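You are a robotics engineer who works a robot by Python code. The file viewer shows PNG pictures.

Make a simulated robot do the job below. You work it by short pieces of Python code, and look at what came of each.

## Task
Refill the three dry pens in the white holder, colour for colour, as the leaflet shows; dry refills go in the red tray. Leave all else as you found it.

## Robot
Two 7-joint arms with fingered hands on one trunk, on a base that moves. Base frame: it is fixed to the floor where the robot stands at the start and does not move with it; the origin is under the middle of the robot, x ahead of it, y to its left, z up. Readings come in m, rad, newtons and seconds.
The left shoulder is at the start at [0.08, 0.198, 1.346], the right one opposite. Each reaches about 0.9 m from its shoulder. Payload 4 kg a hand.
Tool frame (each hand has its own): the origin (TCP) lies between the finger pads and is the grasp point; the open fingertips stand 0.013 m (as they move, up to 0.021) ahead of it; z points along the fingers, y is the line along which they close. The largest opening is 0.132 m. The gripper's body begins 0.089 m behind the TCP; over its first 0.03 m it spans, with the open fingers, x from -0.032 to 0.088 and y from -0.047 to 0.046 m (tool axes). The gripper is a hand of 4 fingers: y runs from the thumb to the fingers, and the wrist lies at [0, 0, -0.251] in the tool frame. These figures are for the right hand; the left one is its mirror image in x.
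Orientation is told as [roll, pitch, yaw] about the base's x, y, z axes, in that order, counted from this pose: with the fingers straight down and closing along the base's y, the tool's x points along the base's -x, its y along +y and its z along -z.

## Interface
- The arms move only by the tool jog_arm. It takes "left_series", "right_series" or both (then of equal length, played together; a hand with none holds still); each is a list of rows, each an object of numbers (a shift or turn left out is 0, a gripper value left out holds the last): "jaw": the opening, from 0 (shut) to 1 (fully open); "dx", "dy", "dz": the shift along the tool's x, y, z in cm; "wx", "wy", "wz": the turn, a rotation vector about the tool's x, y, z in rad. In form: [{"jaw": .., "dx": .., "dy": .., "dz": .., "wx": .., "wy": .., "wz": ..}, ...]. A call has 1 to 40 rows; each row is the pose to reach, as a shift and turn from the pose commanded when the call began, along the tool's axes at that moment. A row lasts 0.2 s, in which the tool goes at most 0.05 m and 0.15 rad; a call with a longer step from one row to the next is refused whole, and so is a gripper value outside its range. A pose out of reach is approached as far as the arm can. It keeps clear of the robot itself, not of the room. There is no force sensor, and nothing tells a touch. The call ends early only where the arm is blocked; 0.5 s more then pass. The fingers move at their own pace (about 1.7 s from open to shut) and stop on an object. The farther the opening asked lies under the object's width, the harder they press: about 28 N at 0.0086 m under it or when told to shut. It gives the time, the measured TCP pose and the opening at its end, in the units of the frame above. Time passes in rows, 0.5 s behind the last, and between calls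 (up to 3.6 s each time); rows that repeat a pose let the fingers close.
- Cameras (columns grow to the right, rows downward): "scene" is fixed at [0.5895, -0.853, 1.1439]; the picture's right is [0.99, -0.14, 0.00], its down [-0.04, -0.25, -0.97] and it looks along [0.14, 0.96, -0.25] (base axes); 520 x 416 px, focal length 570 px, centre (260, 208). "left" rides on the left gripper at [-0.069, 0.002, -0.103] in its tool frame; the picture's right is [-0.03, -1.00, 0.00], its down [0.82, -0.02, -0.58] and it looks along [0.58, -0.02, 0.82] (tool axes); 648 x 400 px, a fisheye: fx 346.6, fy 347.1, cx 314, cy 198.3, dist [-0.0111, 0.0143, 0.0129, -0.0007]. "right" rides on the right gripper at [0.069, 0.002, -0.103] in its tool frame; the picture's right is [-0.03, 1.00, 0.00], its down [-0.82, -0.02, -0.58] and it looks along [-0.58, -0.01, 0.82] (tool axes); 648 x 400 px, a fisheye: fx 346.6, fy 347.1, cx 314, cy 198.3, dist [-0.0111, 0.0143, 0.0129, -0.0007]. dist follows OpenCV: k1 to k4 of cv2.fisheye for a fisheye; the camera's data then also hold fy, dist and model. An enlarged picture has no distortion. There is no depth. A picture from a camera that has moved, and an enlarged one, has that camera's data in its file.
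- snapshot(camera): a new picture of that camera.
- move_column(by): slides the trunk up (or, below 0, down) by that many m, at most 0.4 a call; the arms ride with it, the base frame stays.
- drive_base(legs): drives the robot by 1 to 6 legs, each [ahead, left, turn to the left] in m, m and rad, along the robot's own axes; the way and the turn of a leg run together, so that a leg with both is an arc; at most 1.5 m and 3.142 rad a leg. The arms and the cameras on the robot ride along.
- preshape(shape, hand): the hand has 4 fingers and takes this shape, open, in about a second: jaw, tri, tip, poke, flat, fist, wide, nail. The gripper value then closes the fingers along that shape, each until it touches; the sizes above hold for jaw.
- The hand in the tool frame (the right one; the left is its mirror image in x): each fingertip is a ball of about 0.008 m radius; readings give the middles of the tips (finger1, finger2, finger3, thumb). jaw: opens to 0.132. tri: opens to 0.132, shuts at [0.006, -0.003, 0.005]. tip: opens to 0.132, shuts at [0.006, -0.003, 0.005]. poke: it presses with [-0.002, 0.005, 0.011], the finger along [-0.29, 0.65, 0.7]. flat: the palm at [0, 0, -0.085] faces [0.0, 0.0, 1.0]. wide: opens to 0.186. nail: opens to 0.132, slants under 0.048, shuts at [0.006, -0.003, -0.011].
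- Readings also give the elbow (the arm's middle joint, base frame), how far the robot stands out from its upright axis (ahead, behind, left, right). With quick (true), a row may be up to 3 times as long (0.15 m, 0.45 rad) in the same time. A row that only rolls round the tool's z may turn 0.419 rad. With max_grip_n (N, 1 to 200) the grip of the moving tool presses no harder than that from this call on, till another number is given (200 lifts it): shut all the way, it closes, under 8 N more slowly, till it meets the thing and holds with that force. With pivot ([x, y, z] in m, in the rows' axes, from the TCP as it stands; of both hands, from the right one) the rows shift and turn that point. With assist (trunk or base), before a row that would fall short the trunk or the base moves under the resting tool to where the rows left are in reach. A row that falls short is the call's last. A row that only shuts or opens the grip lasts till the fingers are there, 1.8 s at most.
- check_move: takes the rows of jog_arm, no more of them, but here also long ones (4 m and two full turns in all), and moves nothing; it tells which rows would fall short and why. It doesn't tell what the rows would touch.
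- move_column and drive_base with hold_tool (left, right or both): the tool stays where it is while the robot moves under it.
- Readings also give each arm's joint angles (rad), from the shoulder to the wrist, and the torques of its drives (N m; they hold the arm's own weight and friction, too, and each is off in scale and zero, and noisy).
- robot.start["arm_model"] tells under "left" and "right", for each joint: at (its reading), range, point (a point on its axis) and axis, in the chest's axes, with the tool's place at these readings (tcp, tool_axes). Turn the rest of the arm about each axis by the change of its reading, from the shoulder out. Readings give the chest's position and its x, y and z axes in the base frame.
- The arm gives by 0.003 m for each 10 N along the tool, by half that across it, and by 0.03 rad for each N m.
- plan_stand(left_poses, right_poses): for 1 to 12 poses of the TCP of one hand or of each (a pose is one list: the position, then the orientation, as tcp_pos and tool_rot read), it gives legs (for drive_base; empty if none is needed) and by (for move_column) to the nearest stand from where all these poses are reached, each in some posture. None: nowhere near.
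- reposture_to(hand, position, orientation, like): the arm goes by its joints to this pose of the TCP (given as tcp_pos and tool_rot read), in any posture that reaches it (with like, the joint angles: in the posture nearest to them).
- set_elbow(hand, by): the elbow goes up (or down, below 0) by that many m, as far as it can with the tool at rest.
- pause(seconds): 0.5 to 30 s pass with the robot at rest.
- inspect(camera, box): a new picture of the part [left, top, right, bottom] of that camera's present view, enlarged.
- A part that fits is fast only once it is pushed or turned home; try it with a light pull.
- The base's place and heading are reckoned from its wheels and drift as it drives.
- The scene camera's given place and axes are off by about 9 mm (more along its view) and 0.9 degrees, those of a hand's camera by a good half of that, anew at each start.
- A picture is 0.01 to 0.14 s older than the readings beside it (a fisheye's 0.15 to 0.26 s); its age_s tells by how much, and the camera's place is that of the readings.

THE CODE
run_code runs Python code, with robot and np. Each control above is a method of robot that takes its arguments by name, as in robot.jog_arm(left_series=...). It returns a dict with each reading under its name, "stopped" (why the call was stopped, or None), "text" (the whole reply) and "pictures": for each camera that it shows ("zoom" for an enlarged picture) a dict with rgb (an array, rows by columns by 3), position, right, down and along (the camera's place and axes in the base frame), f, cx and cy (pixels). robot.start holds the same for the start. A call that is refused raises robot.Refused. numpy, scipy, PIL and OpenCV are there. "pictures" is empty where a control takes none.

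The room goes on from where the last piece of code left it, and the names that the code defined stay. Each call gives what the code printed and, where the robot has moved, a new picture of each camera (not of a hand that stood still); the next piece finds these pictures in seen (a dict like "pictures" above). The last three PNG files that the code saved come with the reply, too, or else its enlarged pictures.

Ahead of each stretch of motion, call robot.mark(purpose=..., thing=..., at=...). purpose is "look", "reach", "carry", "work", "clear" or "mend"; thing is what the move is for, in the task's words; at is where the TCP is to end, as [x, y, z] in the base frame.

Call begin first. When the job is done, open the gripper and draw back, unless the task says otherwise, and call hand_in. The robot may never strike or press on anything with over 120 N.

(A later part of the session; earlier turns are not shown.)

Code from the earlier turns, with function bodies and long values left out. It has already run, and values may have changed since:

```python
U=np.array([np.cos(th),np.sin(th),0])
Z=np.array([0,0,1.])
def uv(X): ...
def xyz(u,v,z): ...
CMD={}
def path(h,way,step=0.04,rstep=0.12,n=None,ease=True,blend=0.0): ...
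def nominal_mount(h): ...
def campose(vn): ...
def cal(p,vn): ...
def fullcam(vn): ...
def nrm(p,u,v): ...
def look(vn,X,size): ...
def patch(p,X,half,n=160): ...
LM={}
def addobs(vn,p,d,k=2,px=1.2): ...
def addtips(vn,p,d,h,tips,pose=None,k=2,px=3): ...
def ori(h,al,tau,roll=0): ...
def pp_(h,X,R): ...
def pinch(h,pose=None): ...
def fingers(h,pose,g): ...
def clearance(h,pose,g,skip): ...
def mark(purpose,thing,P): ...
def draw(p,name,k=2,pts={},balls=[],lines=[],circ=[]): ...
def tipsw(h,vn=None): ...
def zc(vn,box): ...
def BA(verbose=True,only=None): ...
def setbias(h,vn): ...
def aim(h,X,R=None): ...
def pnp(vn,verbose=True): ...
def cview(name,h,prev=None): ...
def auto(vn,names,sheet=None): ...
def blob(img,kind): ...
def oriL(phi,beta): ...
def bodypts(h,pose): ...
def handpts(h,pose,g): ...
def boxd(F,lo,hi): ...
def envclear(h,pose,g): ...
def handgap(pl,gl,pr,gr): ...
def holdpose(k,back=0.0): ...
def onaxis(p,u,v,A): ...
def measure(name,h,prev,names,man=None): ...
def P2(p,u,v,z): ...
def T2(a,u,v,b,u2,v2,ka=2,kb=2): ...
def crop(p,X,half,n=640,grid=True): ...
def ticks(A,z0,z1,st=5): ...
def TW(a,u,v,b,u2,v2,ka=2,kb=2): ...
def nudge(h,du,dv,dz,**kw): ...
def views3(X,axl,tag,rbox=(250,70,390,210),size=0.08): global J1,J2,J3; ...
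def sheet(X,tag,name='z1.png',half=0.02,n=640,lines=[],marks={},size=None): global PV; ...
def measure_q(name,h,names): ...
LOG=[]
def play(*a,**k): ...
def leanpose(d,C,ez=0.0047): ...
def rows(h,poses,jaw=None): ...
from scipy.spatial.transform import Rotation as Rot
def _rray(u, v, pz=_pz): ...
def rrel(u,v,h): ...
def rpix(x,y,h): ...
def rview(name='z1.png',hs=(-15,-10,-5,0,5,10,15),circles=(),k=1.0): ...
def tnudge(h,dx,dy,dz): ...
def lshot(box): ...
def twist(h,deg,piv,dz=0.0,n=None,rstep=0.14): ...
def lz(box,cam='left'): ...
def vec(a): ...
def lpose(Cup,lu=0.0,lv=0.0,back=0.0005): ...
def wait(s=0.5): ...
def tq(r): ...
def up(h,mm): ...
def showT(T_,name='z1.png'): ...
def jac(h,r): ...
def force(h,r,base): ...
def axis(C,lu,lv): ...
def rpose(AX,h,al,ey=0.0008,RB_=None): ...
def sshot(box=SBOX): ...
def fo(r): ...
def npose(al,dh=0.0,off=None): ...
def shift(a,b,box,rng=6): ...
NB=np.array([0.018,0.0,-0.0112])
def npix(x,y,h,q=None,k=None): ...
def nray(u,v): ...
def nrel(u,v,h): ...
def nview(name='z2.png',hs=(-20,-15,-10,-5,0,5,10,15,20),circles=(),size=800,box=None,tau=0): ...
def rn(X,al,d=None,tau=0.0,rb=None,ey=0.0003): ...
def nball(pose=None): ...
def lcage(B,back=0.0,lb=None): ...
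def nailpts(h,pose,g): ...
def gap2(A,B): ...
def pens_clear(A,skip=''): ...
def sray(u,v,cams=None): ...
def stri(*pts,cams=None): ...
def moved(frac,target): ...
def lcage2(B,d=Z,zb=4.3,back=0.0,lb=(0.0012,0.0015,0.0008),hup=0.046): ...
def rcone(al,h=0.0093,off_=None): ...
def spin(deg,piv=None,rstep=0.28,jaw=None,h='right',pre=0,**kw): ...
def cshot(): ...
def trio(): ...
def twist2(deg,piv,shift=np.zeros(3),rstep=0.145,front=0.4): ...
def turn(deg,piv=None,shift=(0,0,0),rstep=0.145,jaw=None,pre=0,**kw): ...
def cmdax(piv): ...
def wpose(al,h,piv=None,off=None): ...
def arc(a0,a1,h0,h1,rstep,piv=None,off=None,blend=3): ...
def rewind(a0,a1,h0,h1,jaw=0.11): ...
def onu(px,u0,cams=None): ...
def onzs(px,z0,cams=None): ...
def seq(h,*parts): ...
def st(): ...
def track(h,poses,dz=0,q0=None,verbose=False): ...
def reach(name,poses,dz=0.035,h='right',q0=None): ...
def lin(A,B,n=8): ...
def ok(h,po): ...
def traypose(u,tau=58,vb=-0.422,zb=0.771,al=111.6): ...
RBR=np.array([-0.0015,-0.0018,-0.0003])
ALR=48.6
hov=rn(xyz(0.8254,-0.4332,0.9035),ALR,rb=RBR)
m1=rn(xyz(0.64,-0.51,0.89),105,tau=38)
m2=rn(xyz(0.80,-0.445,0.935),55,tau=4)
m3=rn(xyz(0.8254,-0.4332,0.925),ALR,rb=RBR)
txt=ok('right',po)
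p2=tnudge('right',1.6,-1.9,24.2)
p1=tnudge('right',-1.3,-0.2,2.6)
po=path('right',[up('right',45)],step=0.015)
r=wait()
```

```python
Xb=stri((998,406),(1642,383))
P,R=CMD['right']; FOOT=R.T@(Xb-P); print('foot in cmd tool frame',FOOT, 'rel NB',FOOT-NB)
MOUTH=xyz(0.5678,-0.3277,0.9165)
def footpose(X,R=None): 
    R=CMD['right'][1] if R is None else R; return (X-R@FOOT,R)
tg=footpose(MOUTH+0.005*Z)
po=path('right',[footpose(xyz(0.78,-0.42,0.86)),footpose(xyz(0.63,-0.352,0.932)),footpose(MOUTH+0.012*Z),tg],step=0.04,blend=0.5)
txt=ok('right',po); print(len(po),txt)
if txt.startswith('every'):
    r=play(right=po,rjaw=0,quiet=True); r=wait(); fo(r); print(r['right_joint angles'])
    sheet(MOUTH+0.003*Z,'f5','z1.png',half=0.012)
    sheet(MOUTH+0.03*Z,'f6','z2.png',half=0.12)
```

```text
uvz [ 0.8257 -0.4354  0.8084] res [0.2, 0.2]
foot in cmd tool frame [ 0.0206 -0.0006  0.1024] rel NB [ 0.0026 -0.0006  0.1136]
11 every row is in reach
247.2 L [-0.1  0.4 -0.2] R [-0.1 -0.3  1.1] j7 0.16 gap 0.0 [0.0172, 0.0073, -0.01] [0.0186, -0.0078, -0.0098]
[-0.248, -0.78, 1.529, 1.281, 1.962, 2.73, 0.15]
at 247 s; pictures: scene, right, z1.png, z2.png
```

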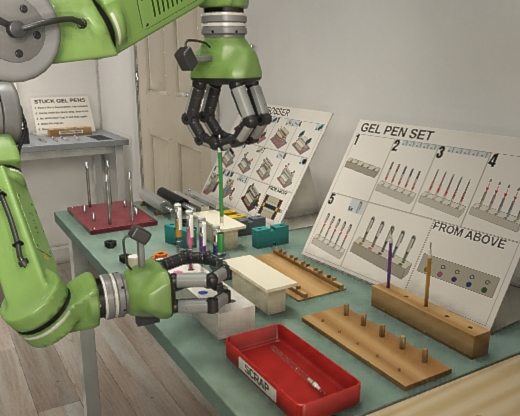

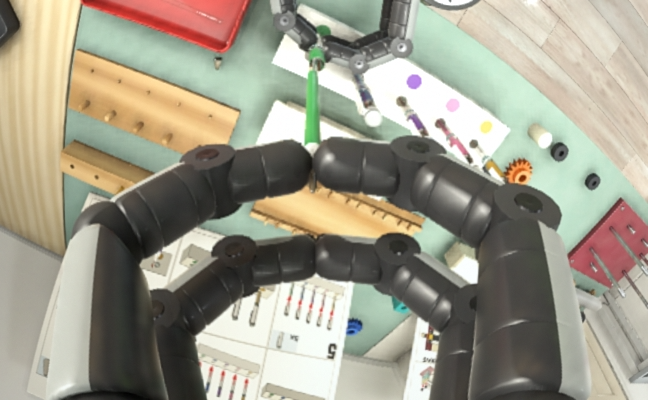

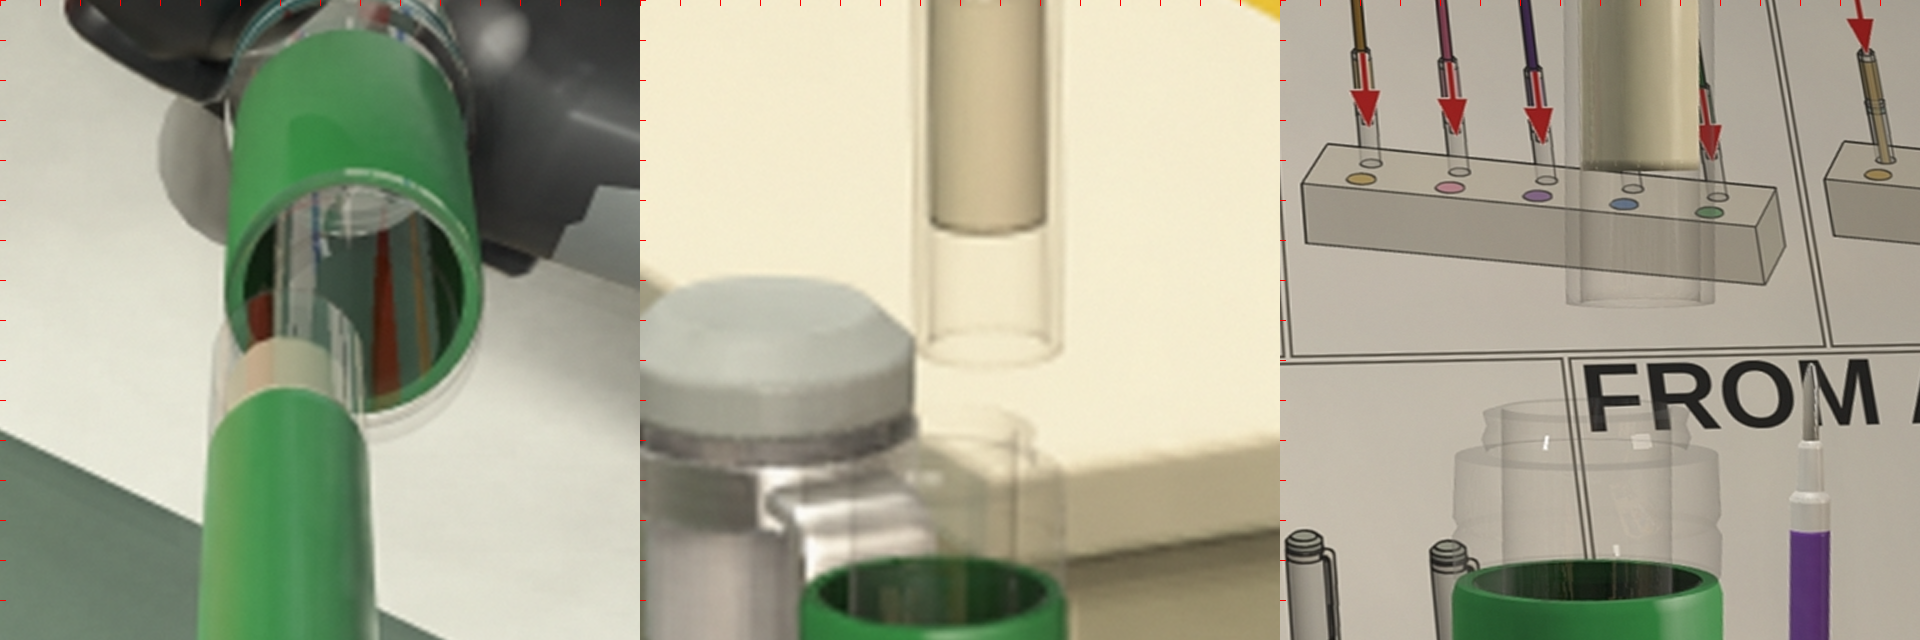

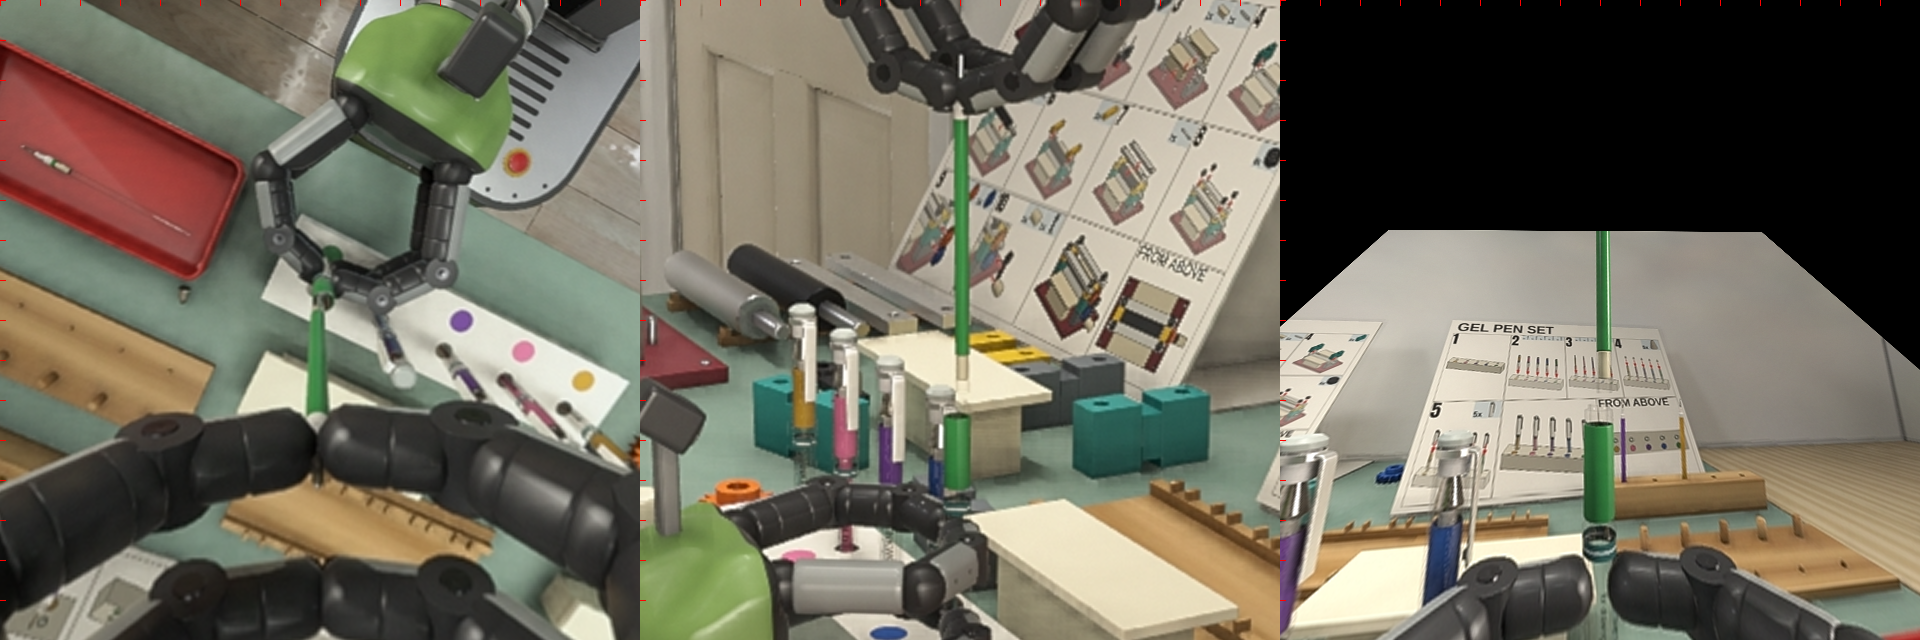

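```python
sheet(MOUTH+0.003*Z,'f7',None or 'z1.png',half=0.012)
Xf=stri((990,347),(1640,303)); Xm=stri((935,425),(1587,407)); MOUTH=Xm.copy()
dlt=Xm+0.0016*Z-Xf; print('move',uv(dlt)*1000)
p1=(CMD['right'][0]+dlt,CMD['right'][1])
r=play(right=[p1],rjaw=0,quiet=True); r=wait(); fo(r)
sheet(MOUTH+0.002*Z,'f8','z1.png',half=0.01)
```

```text
uvz [ 0.5682 -0.3294  0.9195] res [0.6, 0.6]
uvz [ 0.567  -0.3272  0.9159] res [0.5, 0.5]
move [-1.1772  2.2247 -2.0426]
248.4 L [ 0.1  0.4 -0.2] R [-0.4 -0.3  1.6] j7 0.19 gap 0.0 [0.0172, 0.0073, -0.01] [0.0186, -0.0078, -0.0098]
at 248 s; pictures: scene, z1.png
```

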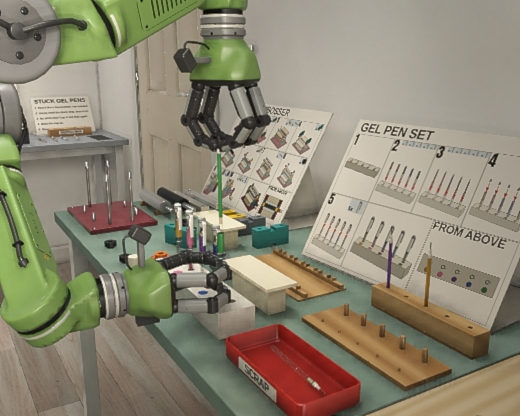

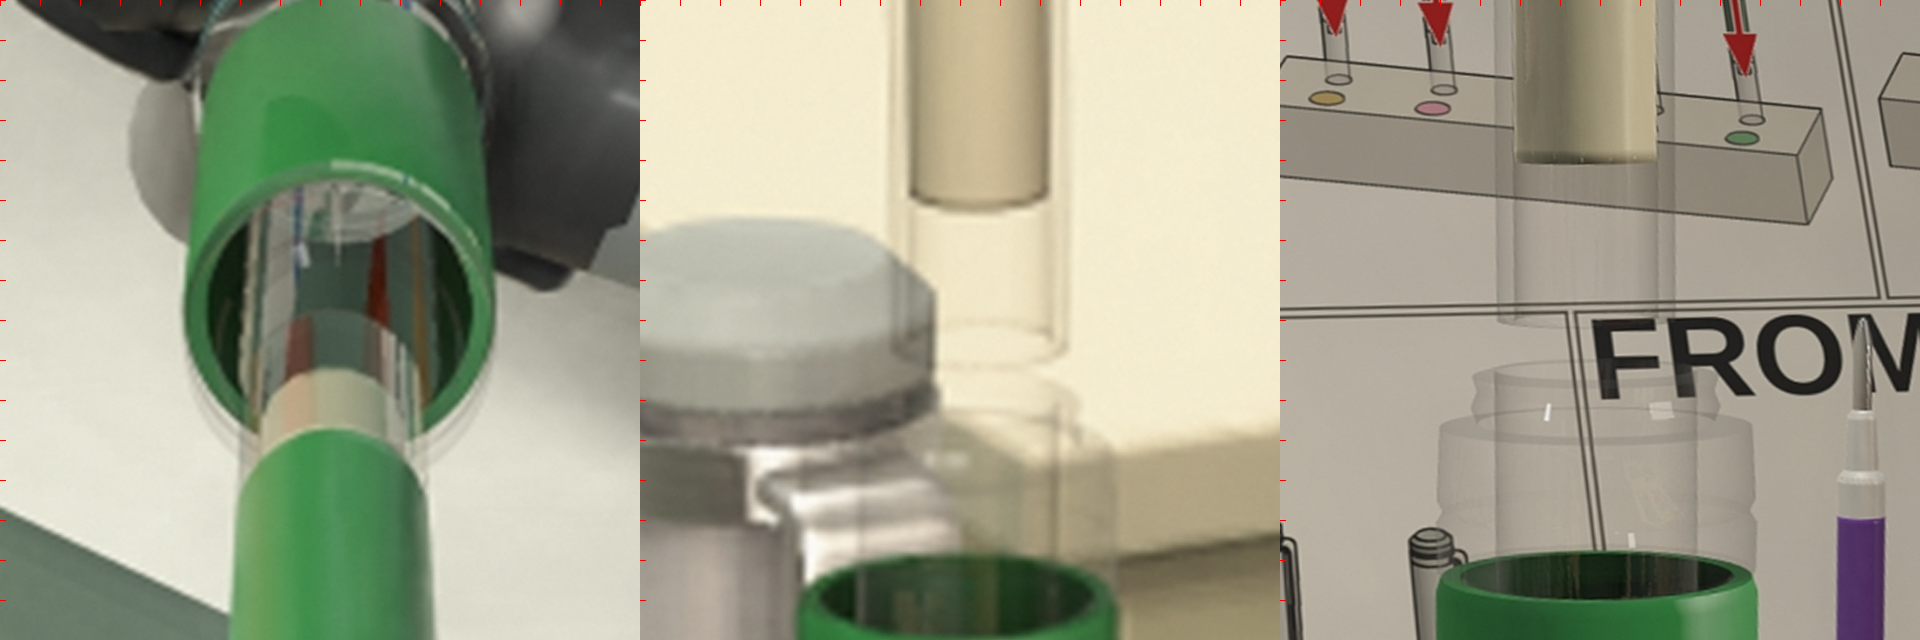

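```python
def lat(ds,dl,scale=32.):
    "offsets (refill minus bore) in sheet pixels of the scene and left views -> (du,dv) mm"
    A=np.array([uv(PV[1]['right'])[:2],uv(PV[2]['right'])[:2]]); return np.linalg.solve(A,np.array([ds,dl])/scale)
e=lat(21,-10.5); print(e)
p1=(CMD['right'][0]+vec(np.r_[-e,-0.4]/1000),CMD['right'][1])
r=play(right=[p1],rjaw=0,quiet=True); r=wait(); fo(r)
sheet(MOUTH+0.002*Z,'f9','z1.png',half=0.01)
```

```text
[0.8389 0.2159]
250.1 L [ 0.8  0.3 -0.1] R [-0.7 -0.6  1.3] j7 0.18 gap 0.0 [0.0172, 0.0073, -0.01] [0.0185, -0.008, -0.0102]
at 250 s; pictures: scene, z1.png
```

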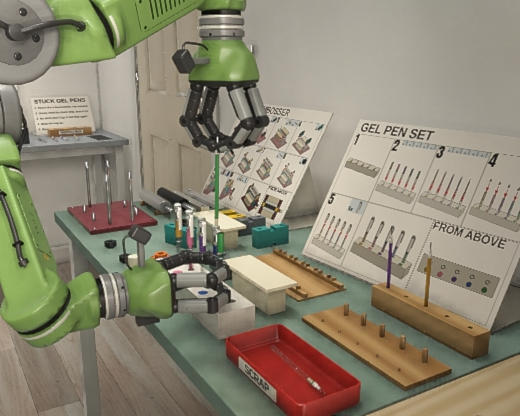

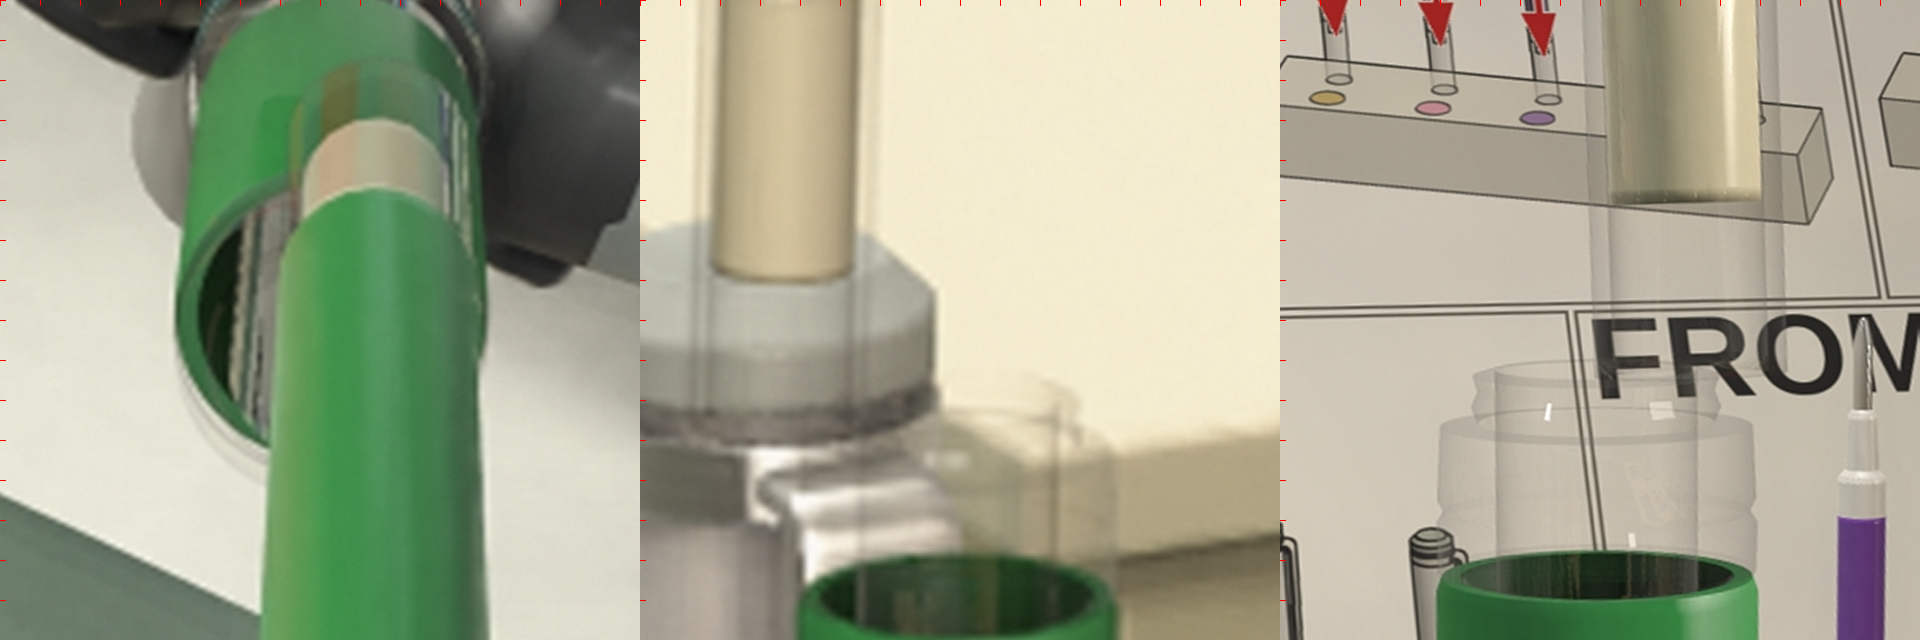

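```python
nview('z2.png',circles=[(3.6,1.6),(-4.5,2.6)])
P,R=CMD['right']
sheet(P+R@NB,'g1','z1.png',half=0.02)
sheet(MOUTH+0.06*Z,'g2','z3.png',half=0.08)
for e in LOG[-8:]: print(e['time'],e['right_tcp_pos'],e['right_fingertips'],e['right_joint angles'])
```

```text
243.6 [0.94, -0.0883, 0.9145] [[0.0172, 0.0073, -0.01], [-0.0177, 0.0055, -0.0107], [-0.0183, -0.0064, -0.0108], [0.0186, -0.0078, -0.0098]] [0.045, 0.595, 0.429, 0.572, 2.513, 1.93, 0.408]
244.1 [0.9399, -0.0883, 0.9141] [[0.0172, 0.0073, -0.01], [-0.0177, 0.0055, -0.0107], [-0.0183, -0.0064, -0.0108], [0.0186, -0.0078, -0.0098]] [0.045, 0.599, 0.426, 0.569, 2.515, 1.93, 0.408]
246.7 [0.659, -0.0824, 1.0256] [[0.0172, 0.0073, -0.01], [-0.0177, 0.0055, -0.0107], [-0.0183, -0.0064, -0.0108], [0.0186, -0.0078, -0.0098]] [-0.25, -0.782, 1.529, 1.285, 1.962, 2.73, 0.152]
247.2 [0.6594, -0.0826, 1.0248] [[0.0172, 0.0073, -0.01], [-0.0177, 0.0055, -0.0107], [-0.0183, -0.0064, -0.0108], [0.0186, -0.0078, -0.0098]] [-0.248, -0.78, 1.529, 1.281, 1.962, 2.73, 0.15]
247.9 [0.6583, -0.0804, 1.0224] [[0.0172, 0.0073, -0.01], [-0.0177, 0.0055, -0.0107], [-0.0183, -0.0064, -0.0108], [0.0186, -0.0078, -0.0098]] [-0.257, -0.773, 1.515, 1.286, 1.965, 2.726, 0.161]
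248.4 [0.6585, -0.0805, 1.0225] [[0.0172, 0.0073, -0.01], [-0.0177, 0.0055, -0.0107], [-0.0183, -0.0064, -0.0108], [0.0186, -0.0078, -0.0098]] [-0.257, -0.773, 1.515, 1.286, 1.965, 2.726, 0.161]
249.6 [0.6581, -0.0794, 1.0216] [[0.0172, 0.0073, -0.01], [-0.0177, 0.0055, -0.0107], [-0.0183, -0.0064, -0.0108], [0.0185, -0.008, -0.0102]] [-0.258, -0.778, 1.51, 1.297, 1.967, 2.724, 0.164]
250.1 [0.6581, -0.0794, 1.0216] [[0.0172, 0.0073, -0.01], [-0.0177, 0.0055, -0.0107], [-0.0183, -0.0064, -0.0108], [0.0185, -0.008, -0.0102]] [-0.258, -0.778, 1.51, 1.297, 1.967, 2.724, 0.166]
at 250 s; pictures: z2.png, z1.png, z3.png
```

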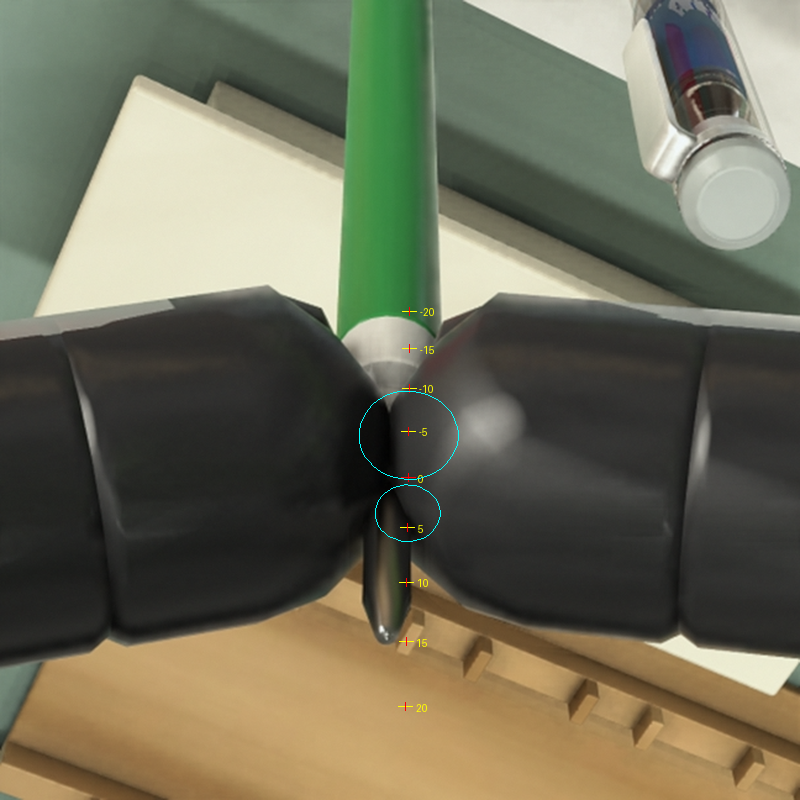

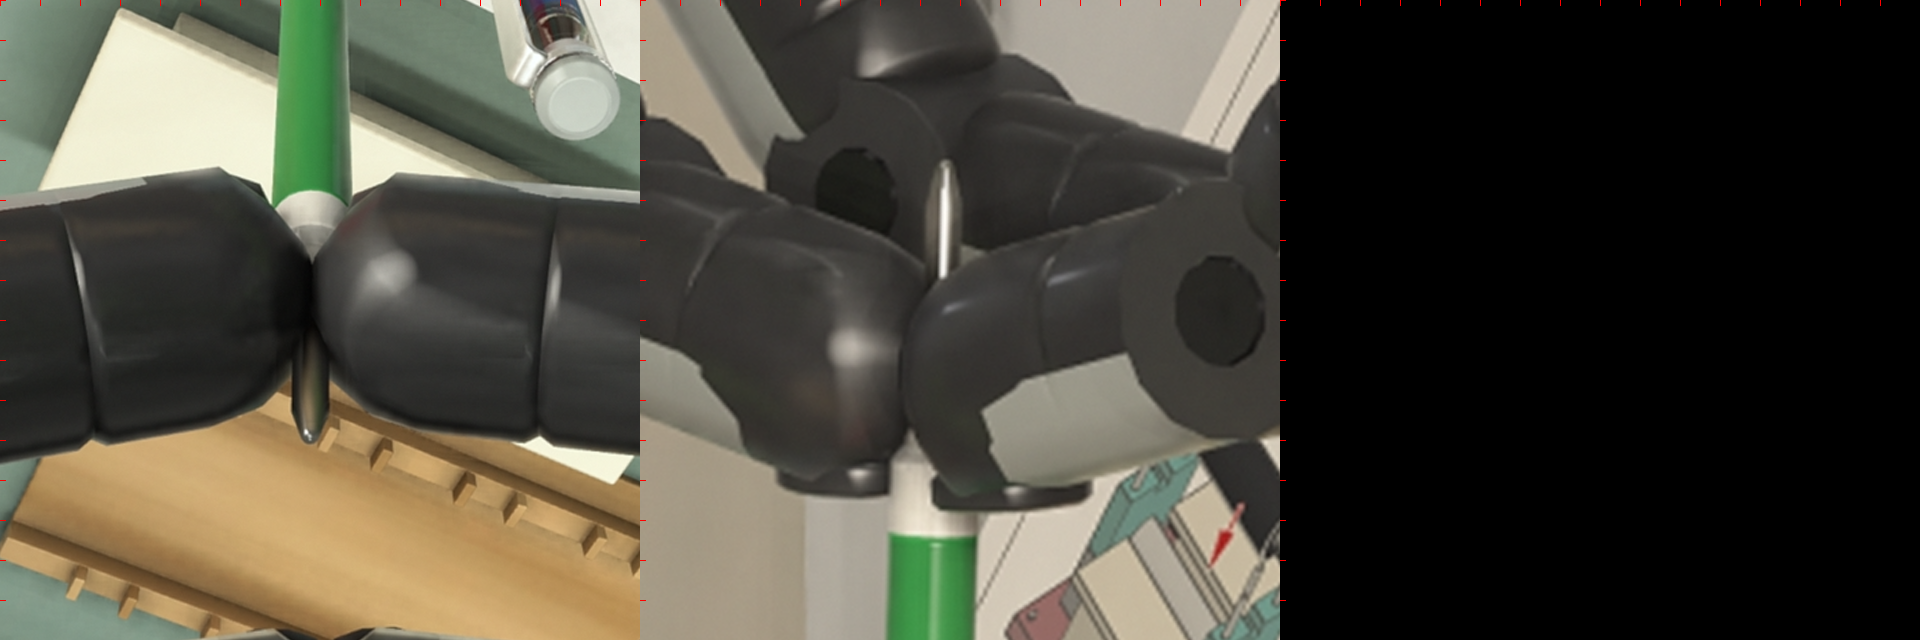

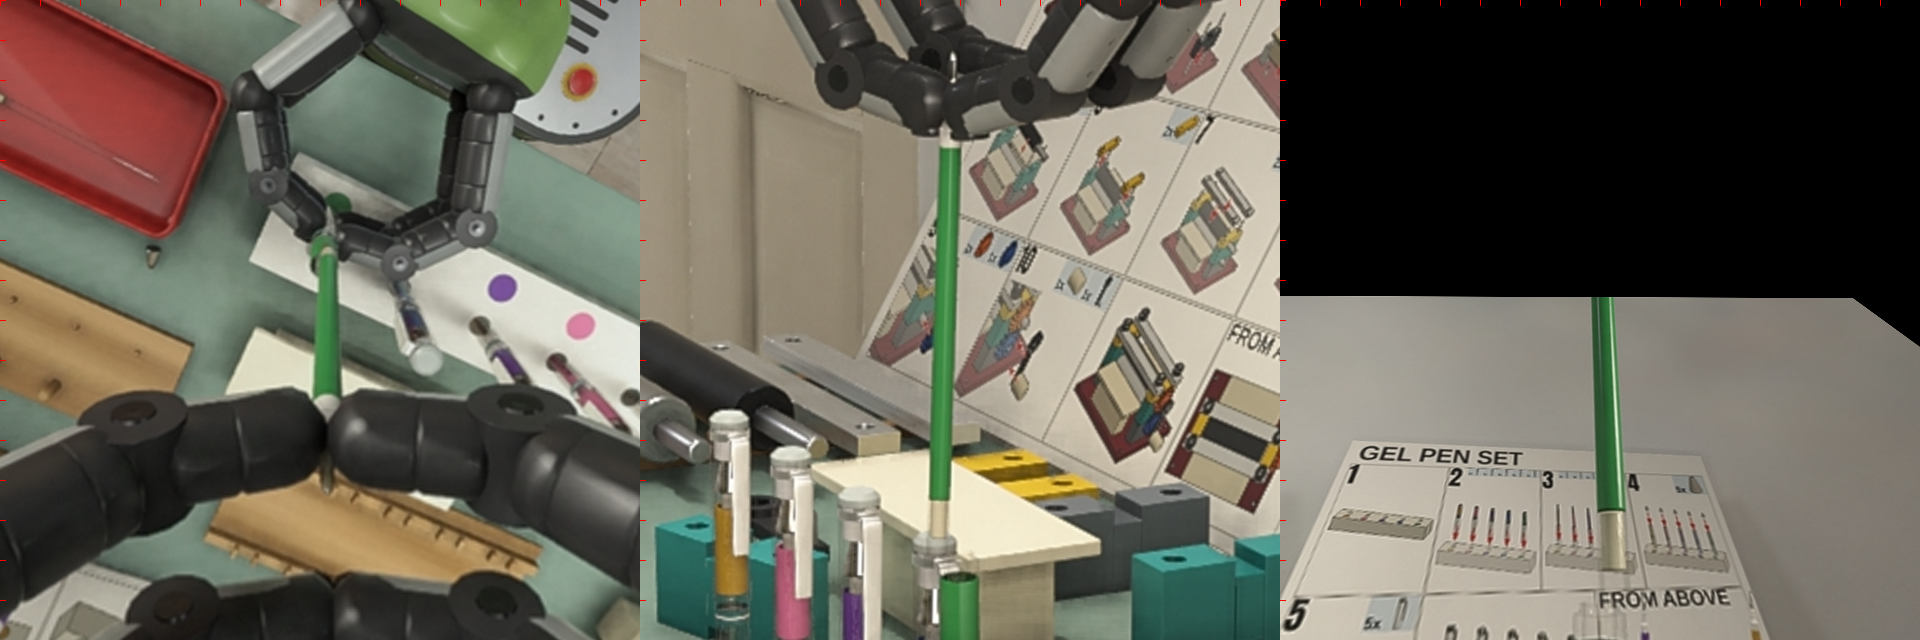

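```python
sheet(MOUTH+0.002*Z,'g3','z1.png',half=0.01)
Xf=stri((783,415),(1687,372)); Xm=stri((959,392),(1596,372))
P,R=CMD['right']
sheet(P+R@NB,'g4','z1.png',half=0.02)
o,dd=sray(932,530); 
# top of the ink column: on the scene ray, nearest to the commanded pinch axis
Xc=P+R@NB; t=((Xc-o)[:2]@dd[:2])/(dd[:2]@dd[:2]); Xtop=o+t*dd; print('top',uv(Xtop),'cmd ball',uv(Xc))
Xtop2=stri((932,530),(312,218))
ax=Xtop2-Xf; ax/=np.linalg.norm(ax); print('axis',uv(ax),np.degrees(np.arccos(ax[2])))
```

```text
uvz [ 0.56   -0.3289  0.9166] res [0.4, 0.4]
uvz [ 0.567  -0.3272  0.9159] res [0.4, 0.4]
top [ 0.5662 -0.3232  1.0194] cmd ball [ 0.5678 -0.3239  1.0327]
uvz [ 0.5665 -0.3245  1.0198] res [0.9, 0.9]
axis [0.063  0.043  0.9971] 4.376230720764326
at 250 s; pictures: z1.png
```

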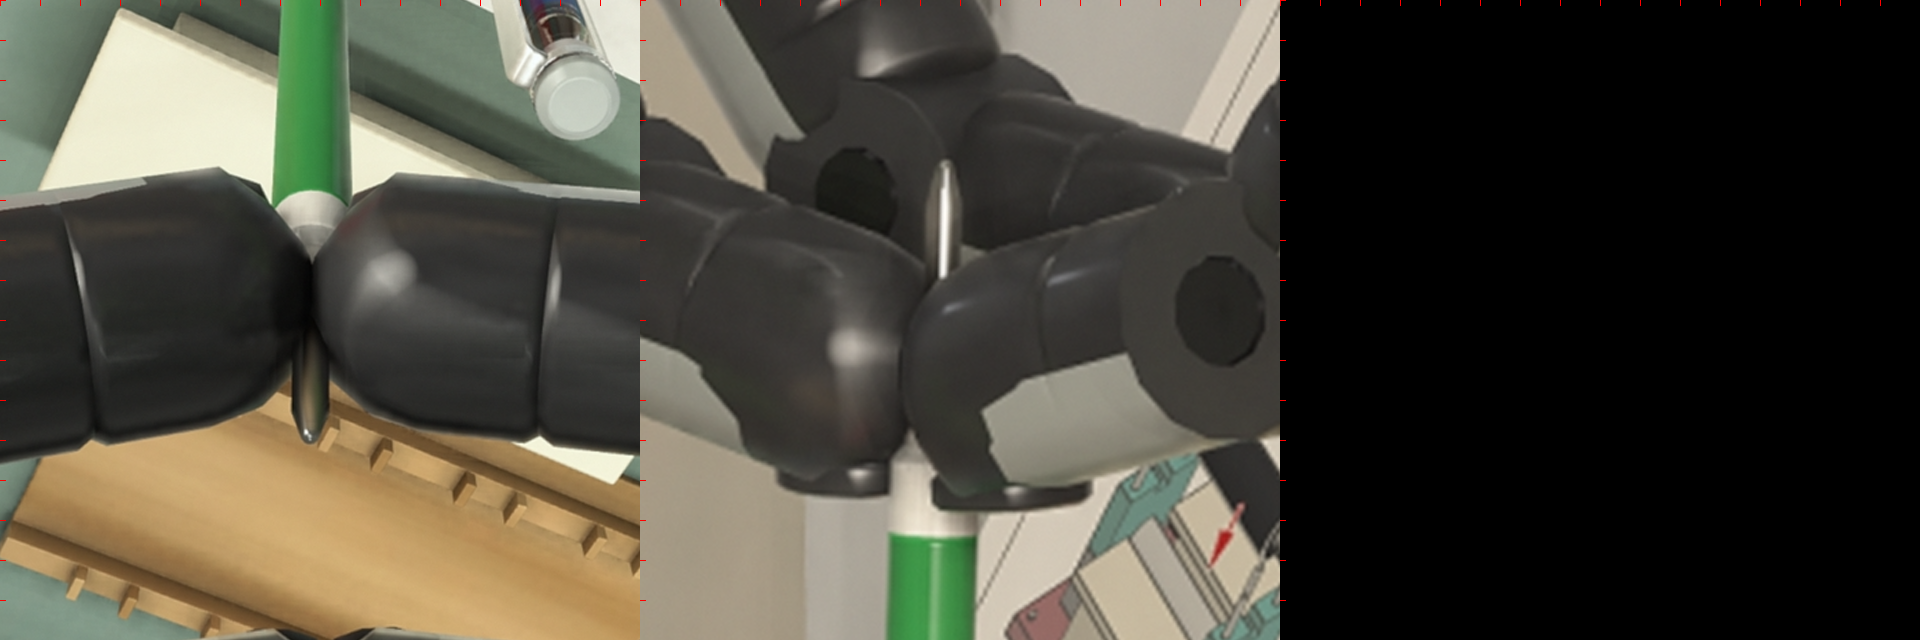

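```python
def place(Xnow,axnow,Xto,axto=Z):
    "pose that takes the held point Xnow to Xto and the held direction axnow to axto"
    P,R=CMD['right']; c=np.cross(axnow,axto); s=np.linalg.norm(c)
    Q=Rot.from_rotvec(c/s*np.arctan2(s,axnow@axto)).as_matrix() if s>1e-9 else np.eye(3)
    return (Xto+Q@(P-Xnow),Q@R)
tg=place(Xf,ax,Xm+0.002*Z)
mid=place(Xf,ax,(Xf+Xm)/2+0.003*Z,(ax+Z)/np.linalg.norm(ax+Z))
print(ok('right',[mid,tg]))
r=play(right=[mid,tg],quiet=True); r=wait(); fo(r); print(r['right_joint angles'])
sheet(MOUTH+0.002*Z,'g5','z1.png',half=0.01)
```

```text
every row is in reach
251.2 L [ 0.2  0.4 -0.1] R [-0.6 -0.5 -0.2] j7 0.18 gap 0.0 [0.0172, 0.0073, -0.01] [0.0185, -0.008, -0.0102]
[-0.229, -0.789, 1.428, 1.436, 2.044, 2.674, 0.194]
at 251 s; pictures: scene, right, z1.png
```

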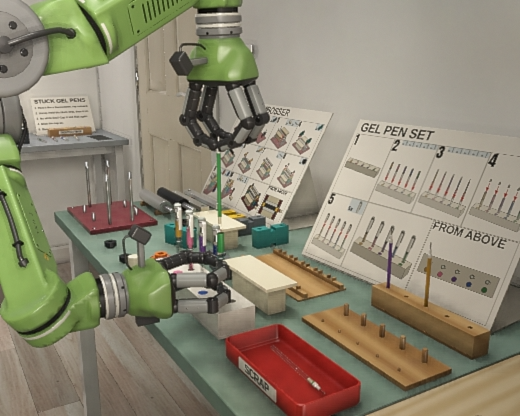

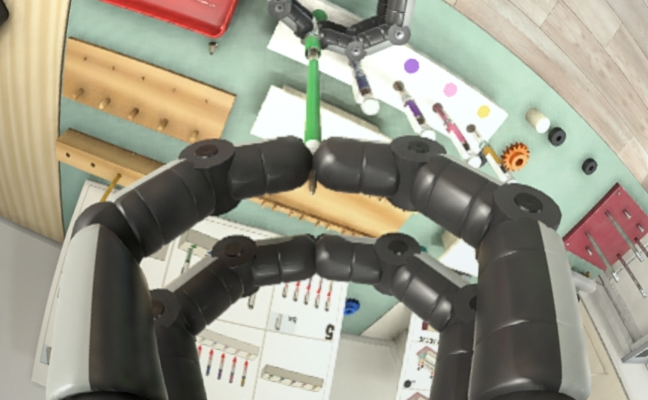

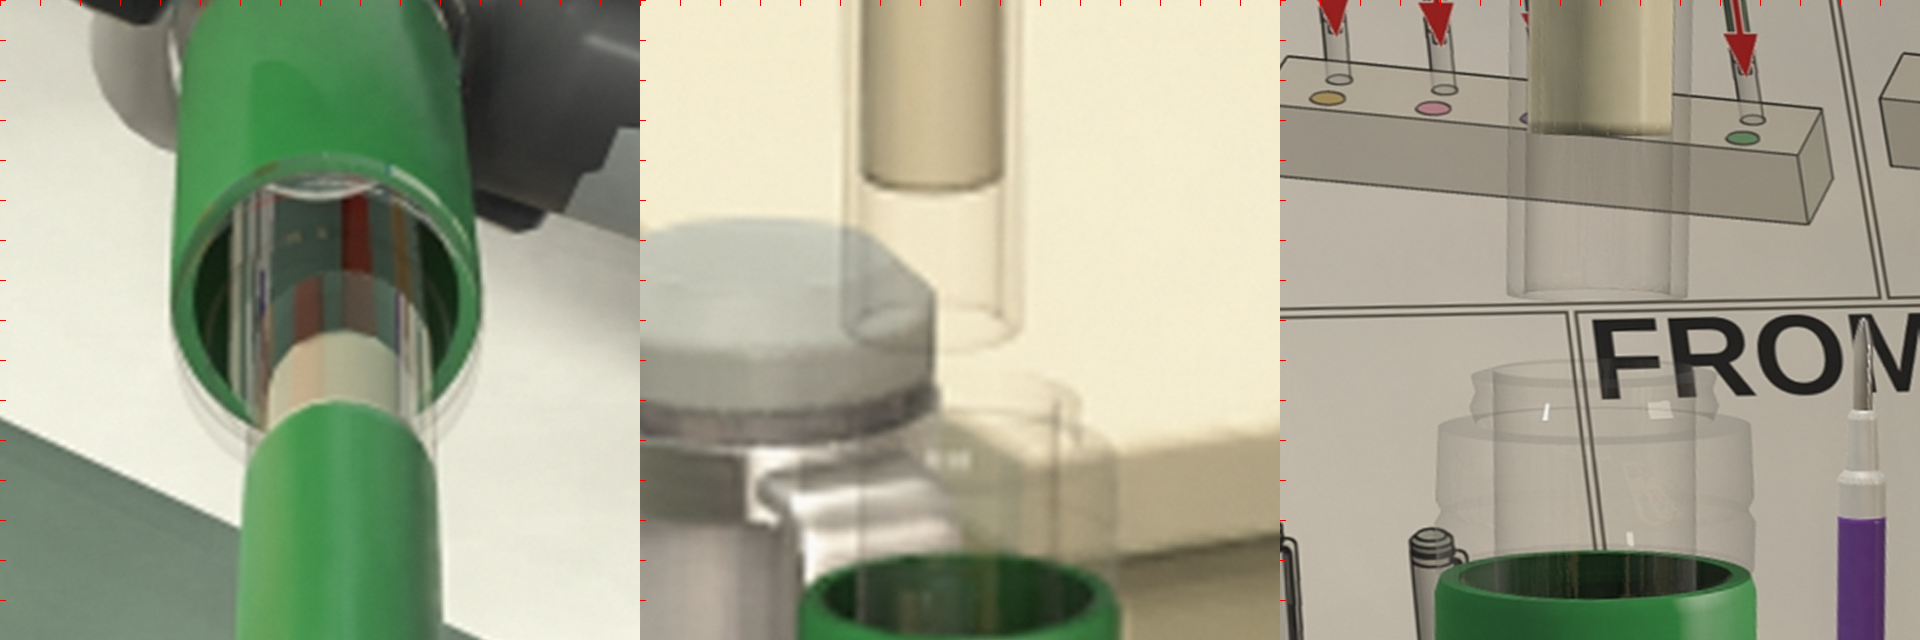

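```python
def trim(ds,dl,dz,scale=32.,tag='gx'):
    e=lat(ds,dl,scale); print('err',e)
    p1=(CMD['right'][0]+vec(np.r_[-e,dz]/1000),CMD['right'][1])
    r=play(right=[p1],quiet=True); r=wait(); fo(r)
    sheet(MOUTH+0.002*Z,tag,'z1.png',half=0.01)
trim(-28,3,-1.3)
```

```text
err [-0.9579  0.0368]
252.2 L [0.5 0.3 0. ] R [ 0.3  0.2 -0.2] j7 0.21 gap 0.0 [0.0172, 0.0073, -0.01] [0.0178, -0.0082, -0.0106]
at 252 s; pictures: scene, z1.png
```

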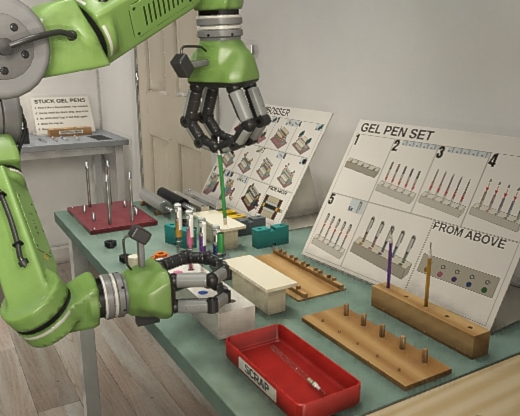

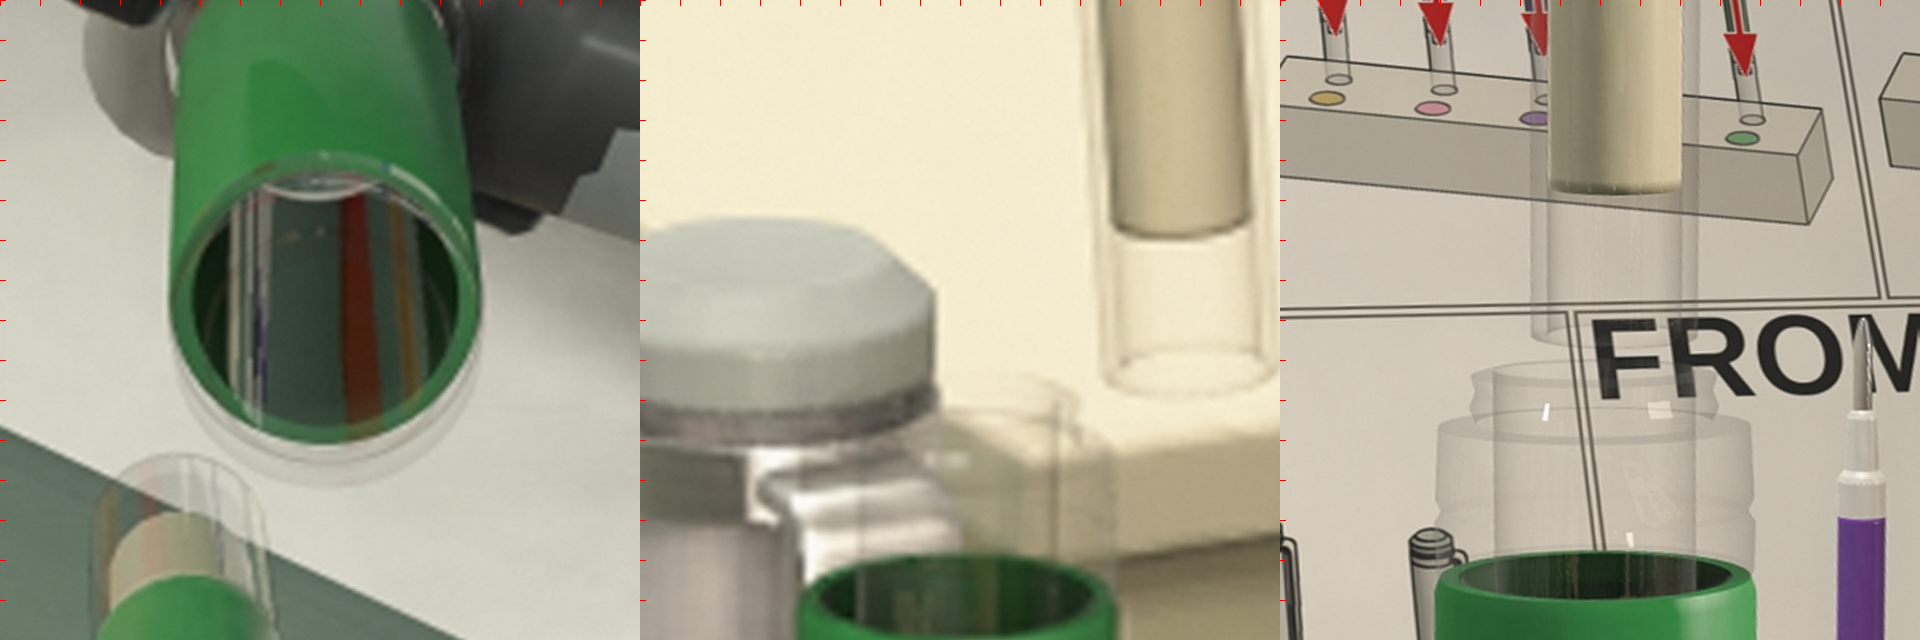

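```python
nview('z2.png',circles=[(3.6,1.6),(-4.5,2.6)])
sheet(MOUTH+0.002*Z+0.004*U,'g6','z1.png',half=0.015)
PVm=PV
P,R=CMD['right']
sheet(P+R@NB,'g7','z3.png',half=0.02)
for e in LOG[-5:]: print(e['time'],e['right_tcp_pos'],e['right_tool_rot'],e['right_fingertips'],e['left_tcp_pos'],e['left_fingertips'][0])
```

```text
250.1 [0.6581, -0.0794, 1.0216] [-0.006, -0.007, 0.844] [[0.0172, 0.0073, -0.01], [-0.0177, 0.0055, -0.0107], [-0.0183, -0.0064, -0.0108], [0.0185, -0.008, -0.0102]] [0.6546, -0.0927, 0.8457] [-0.0178, 0.0101, -0.0116]
250.7 [0.6578, -0.0834, 1.0249] [0.006, -0.077, 0.845] [[0.0172, 0.0073, -0.01], [-0.0177, 0.0055, -0.0107], [-0.0183, -0.0064, -0.0108], [0.0185, -0.008, -0.0102]] [0.6545, -0.0928, 0.8457] [-0.0178, 0.0101, -0.0116]
251.2 [0.6579, -0.0831, 1.0248] [0.006, -0.075, 0.845] [[0.0172, 0.0073, -0.01], [-0.0177, 0.0055, -0.0107], [-0.0183, -0.0064, -0.0108], [0.0185, -0.008, -0.0102]] [0.6546, -0.0927, 0.8457] [-0.0178, 0.0101, -0.0116]
251.7 [0.6589, -0.0826, 1.0219] [0.006, -0.075, 0.845] [[0.0172, 0.0073, -0.01], [-0.0177, 0.0055, -0.0107], [-0.0183, -0.0064, -0.0108], [0.0178, -0.0082, -0.0106]] [0.6546, -0.0927, 0.8457] [-0.0178, 0.0101, -0.0116]
252.2 [0.6588, -0.0828, 1.022] [0.006, -0.075, 0.845] [[0.0172, 0.0073, -0.01], [-0.0177, 0.0055, -0.0107], [-0.0183, -0.0064, -0.0108], [0.0178, -0.0082, -0.0106]] [0.6546, -0.0927, 0.8457] [-0.0178, 0.0101, -0.0116]
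at 252 s; pictures: z2.png, z1.png, z3.png
```

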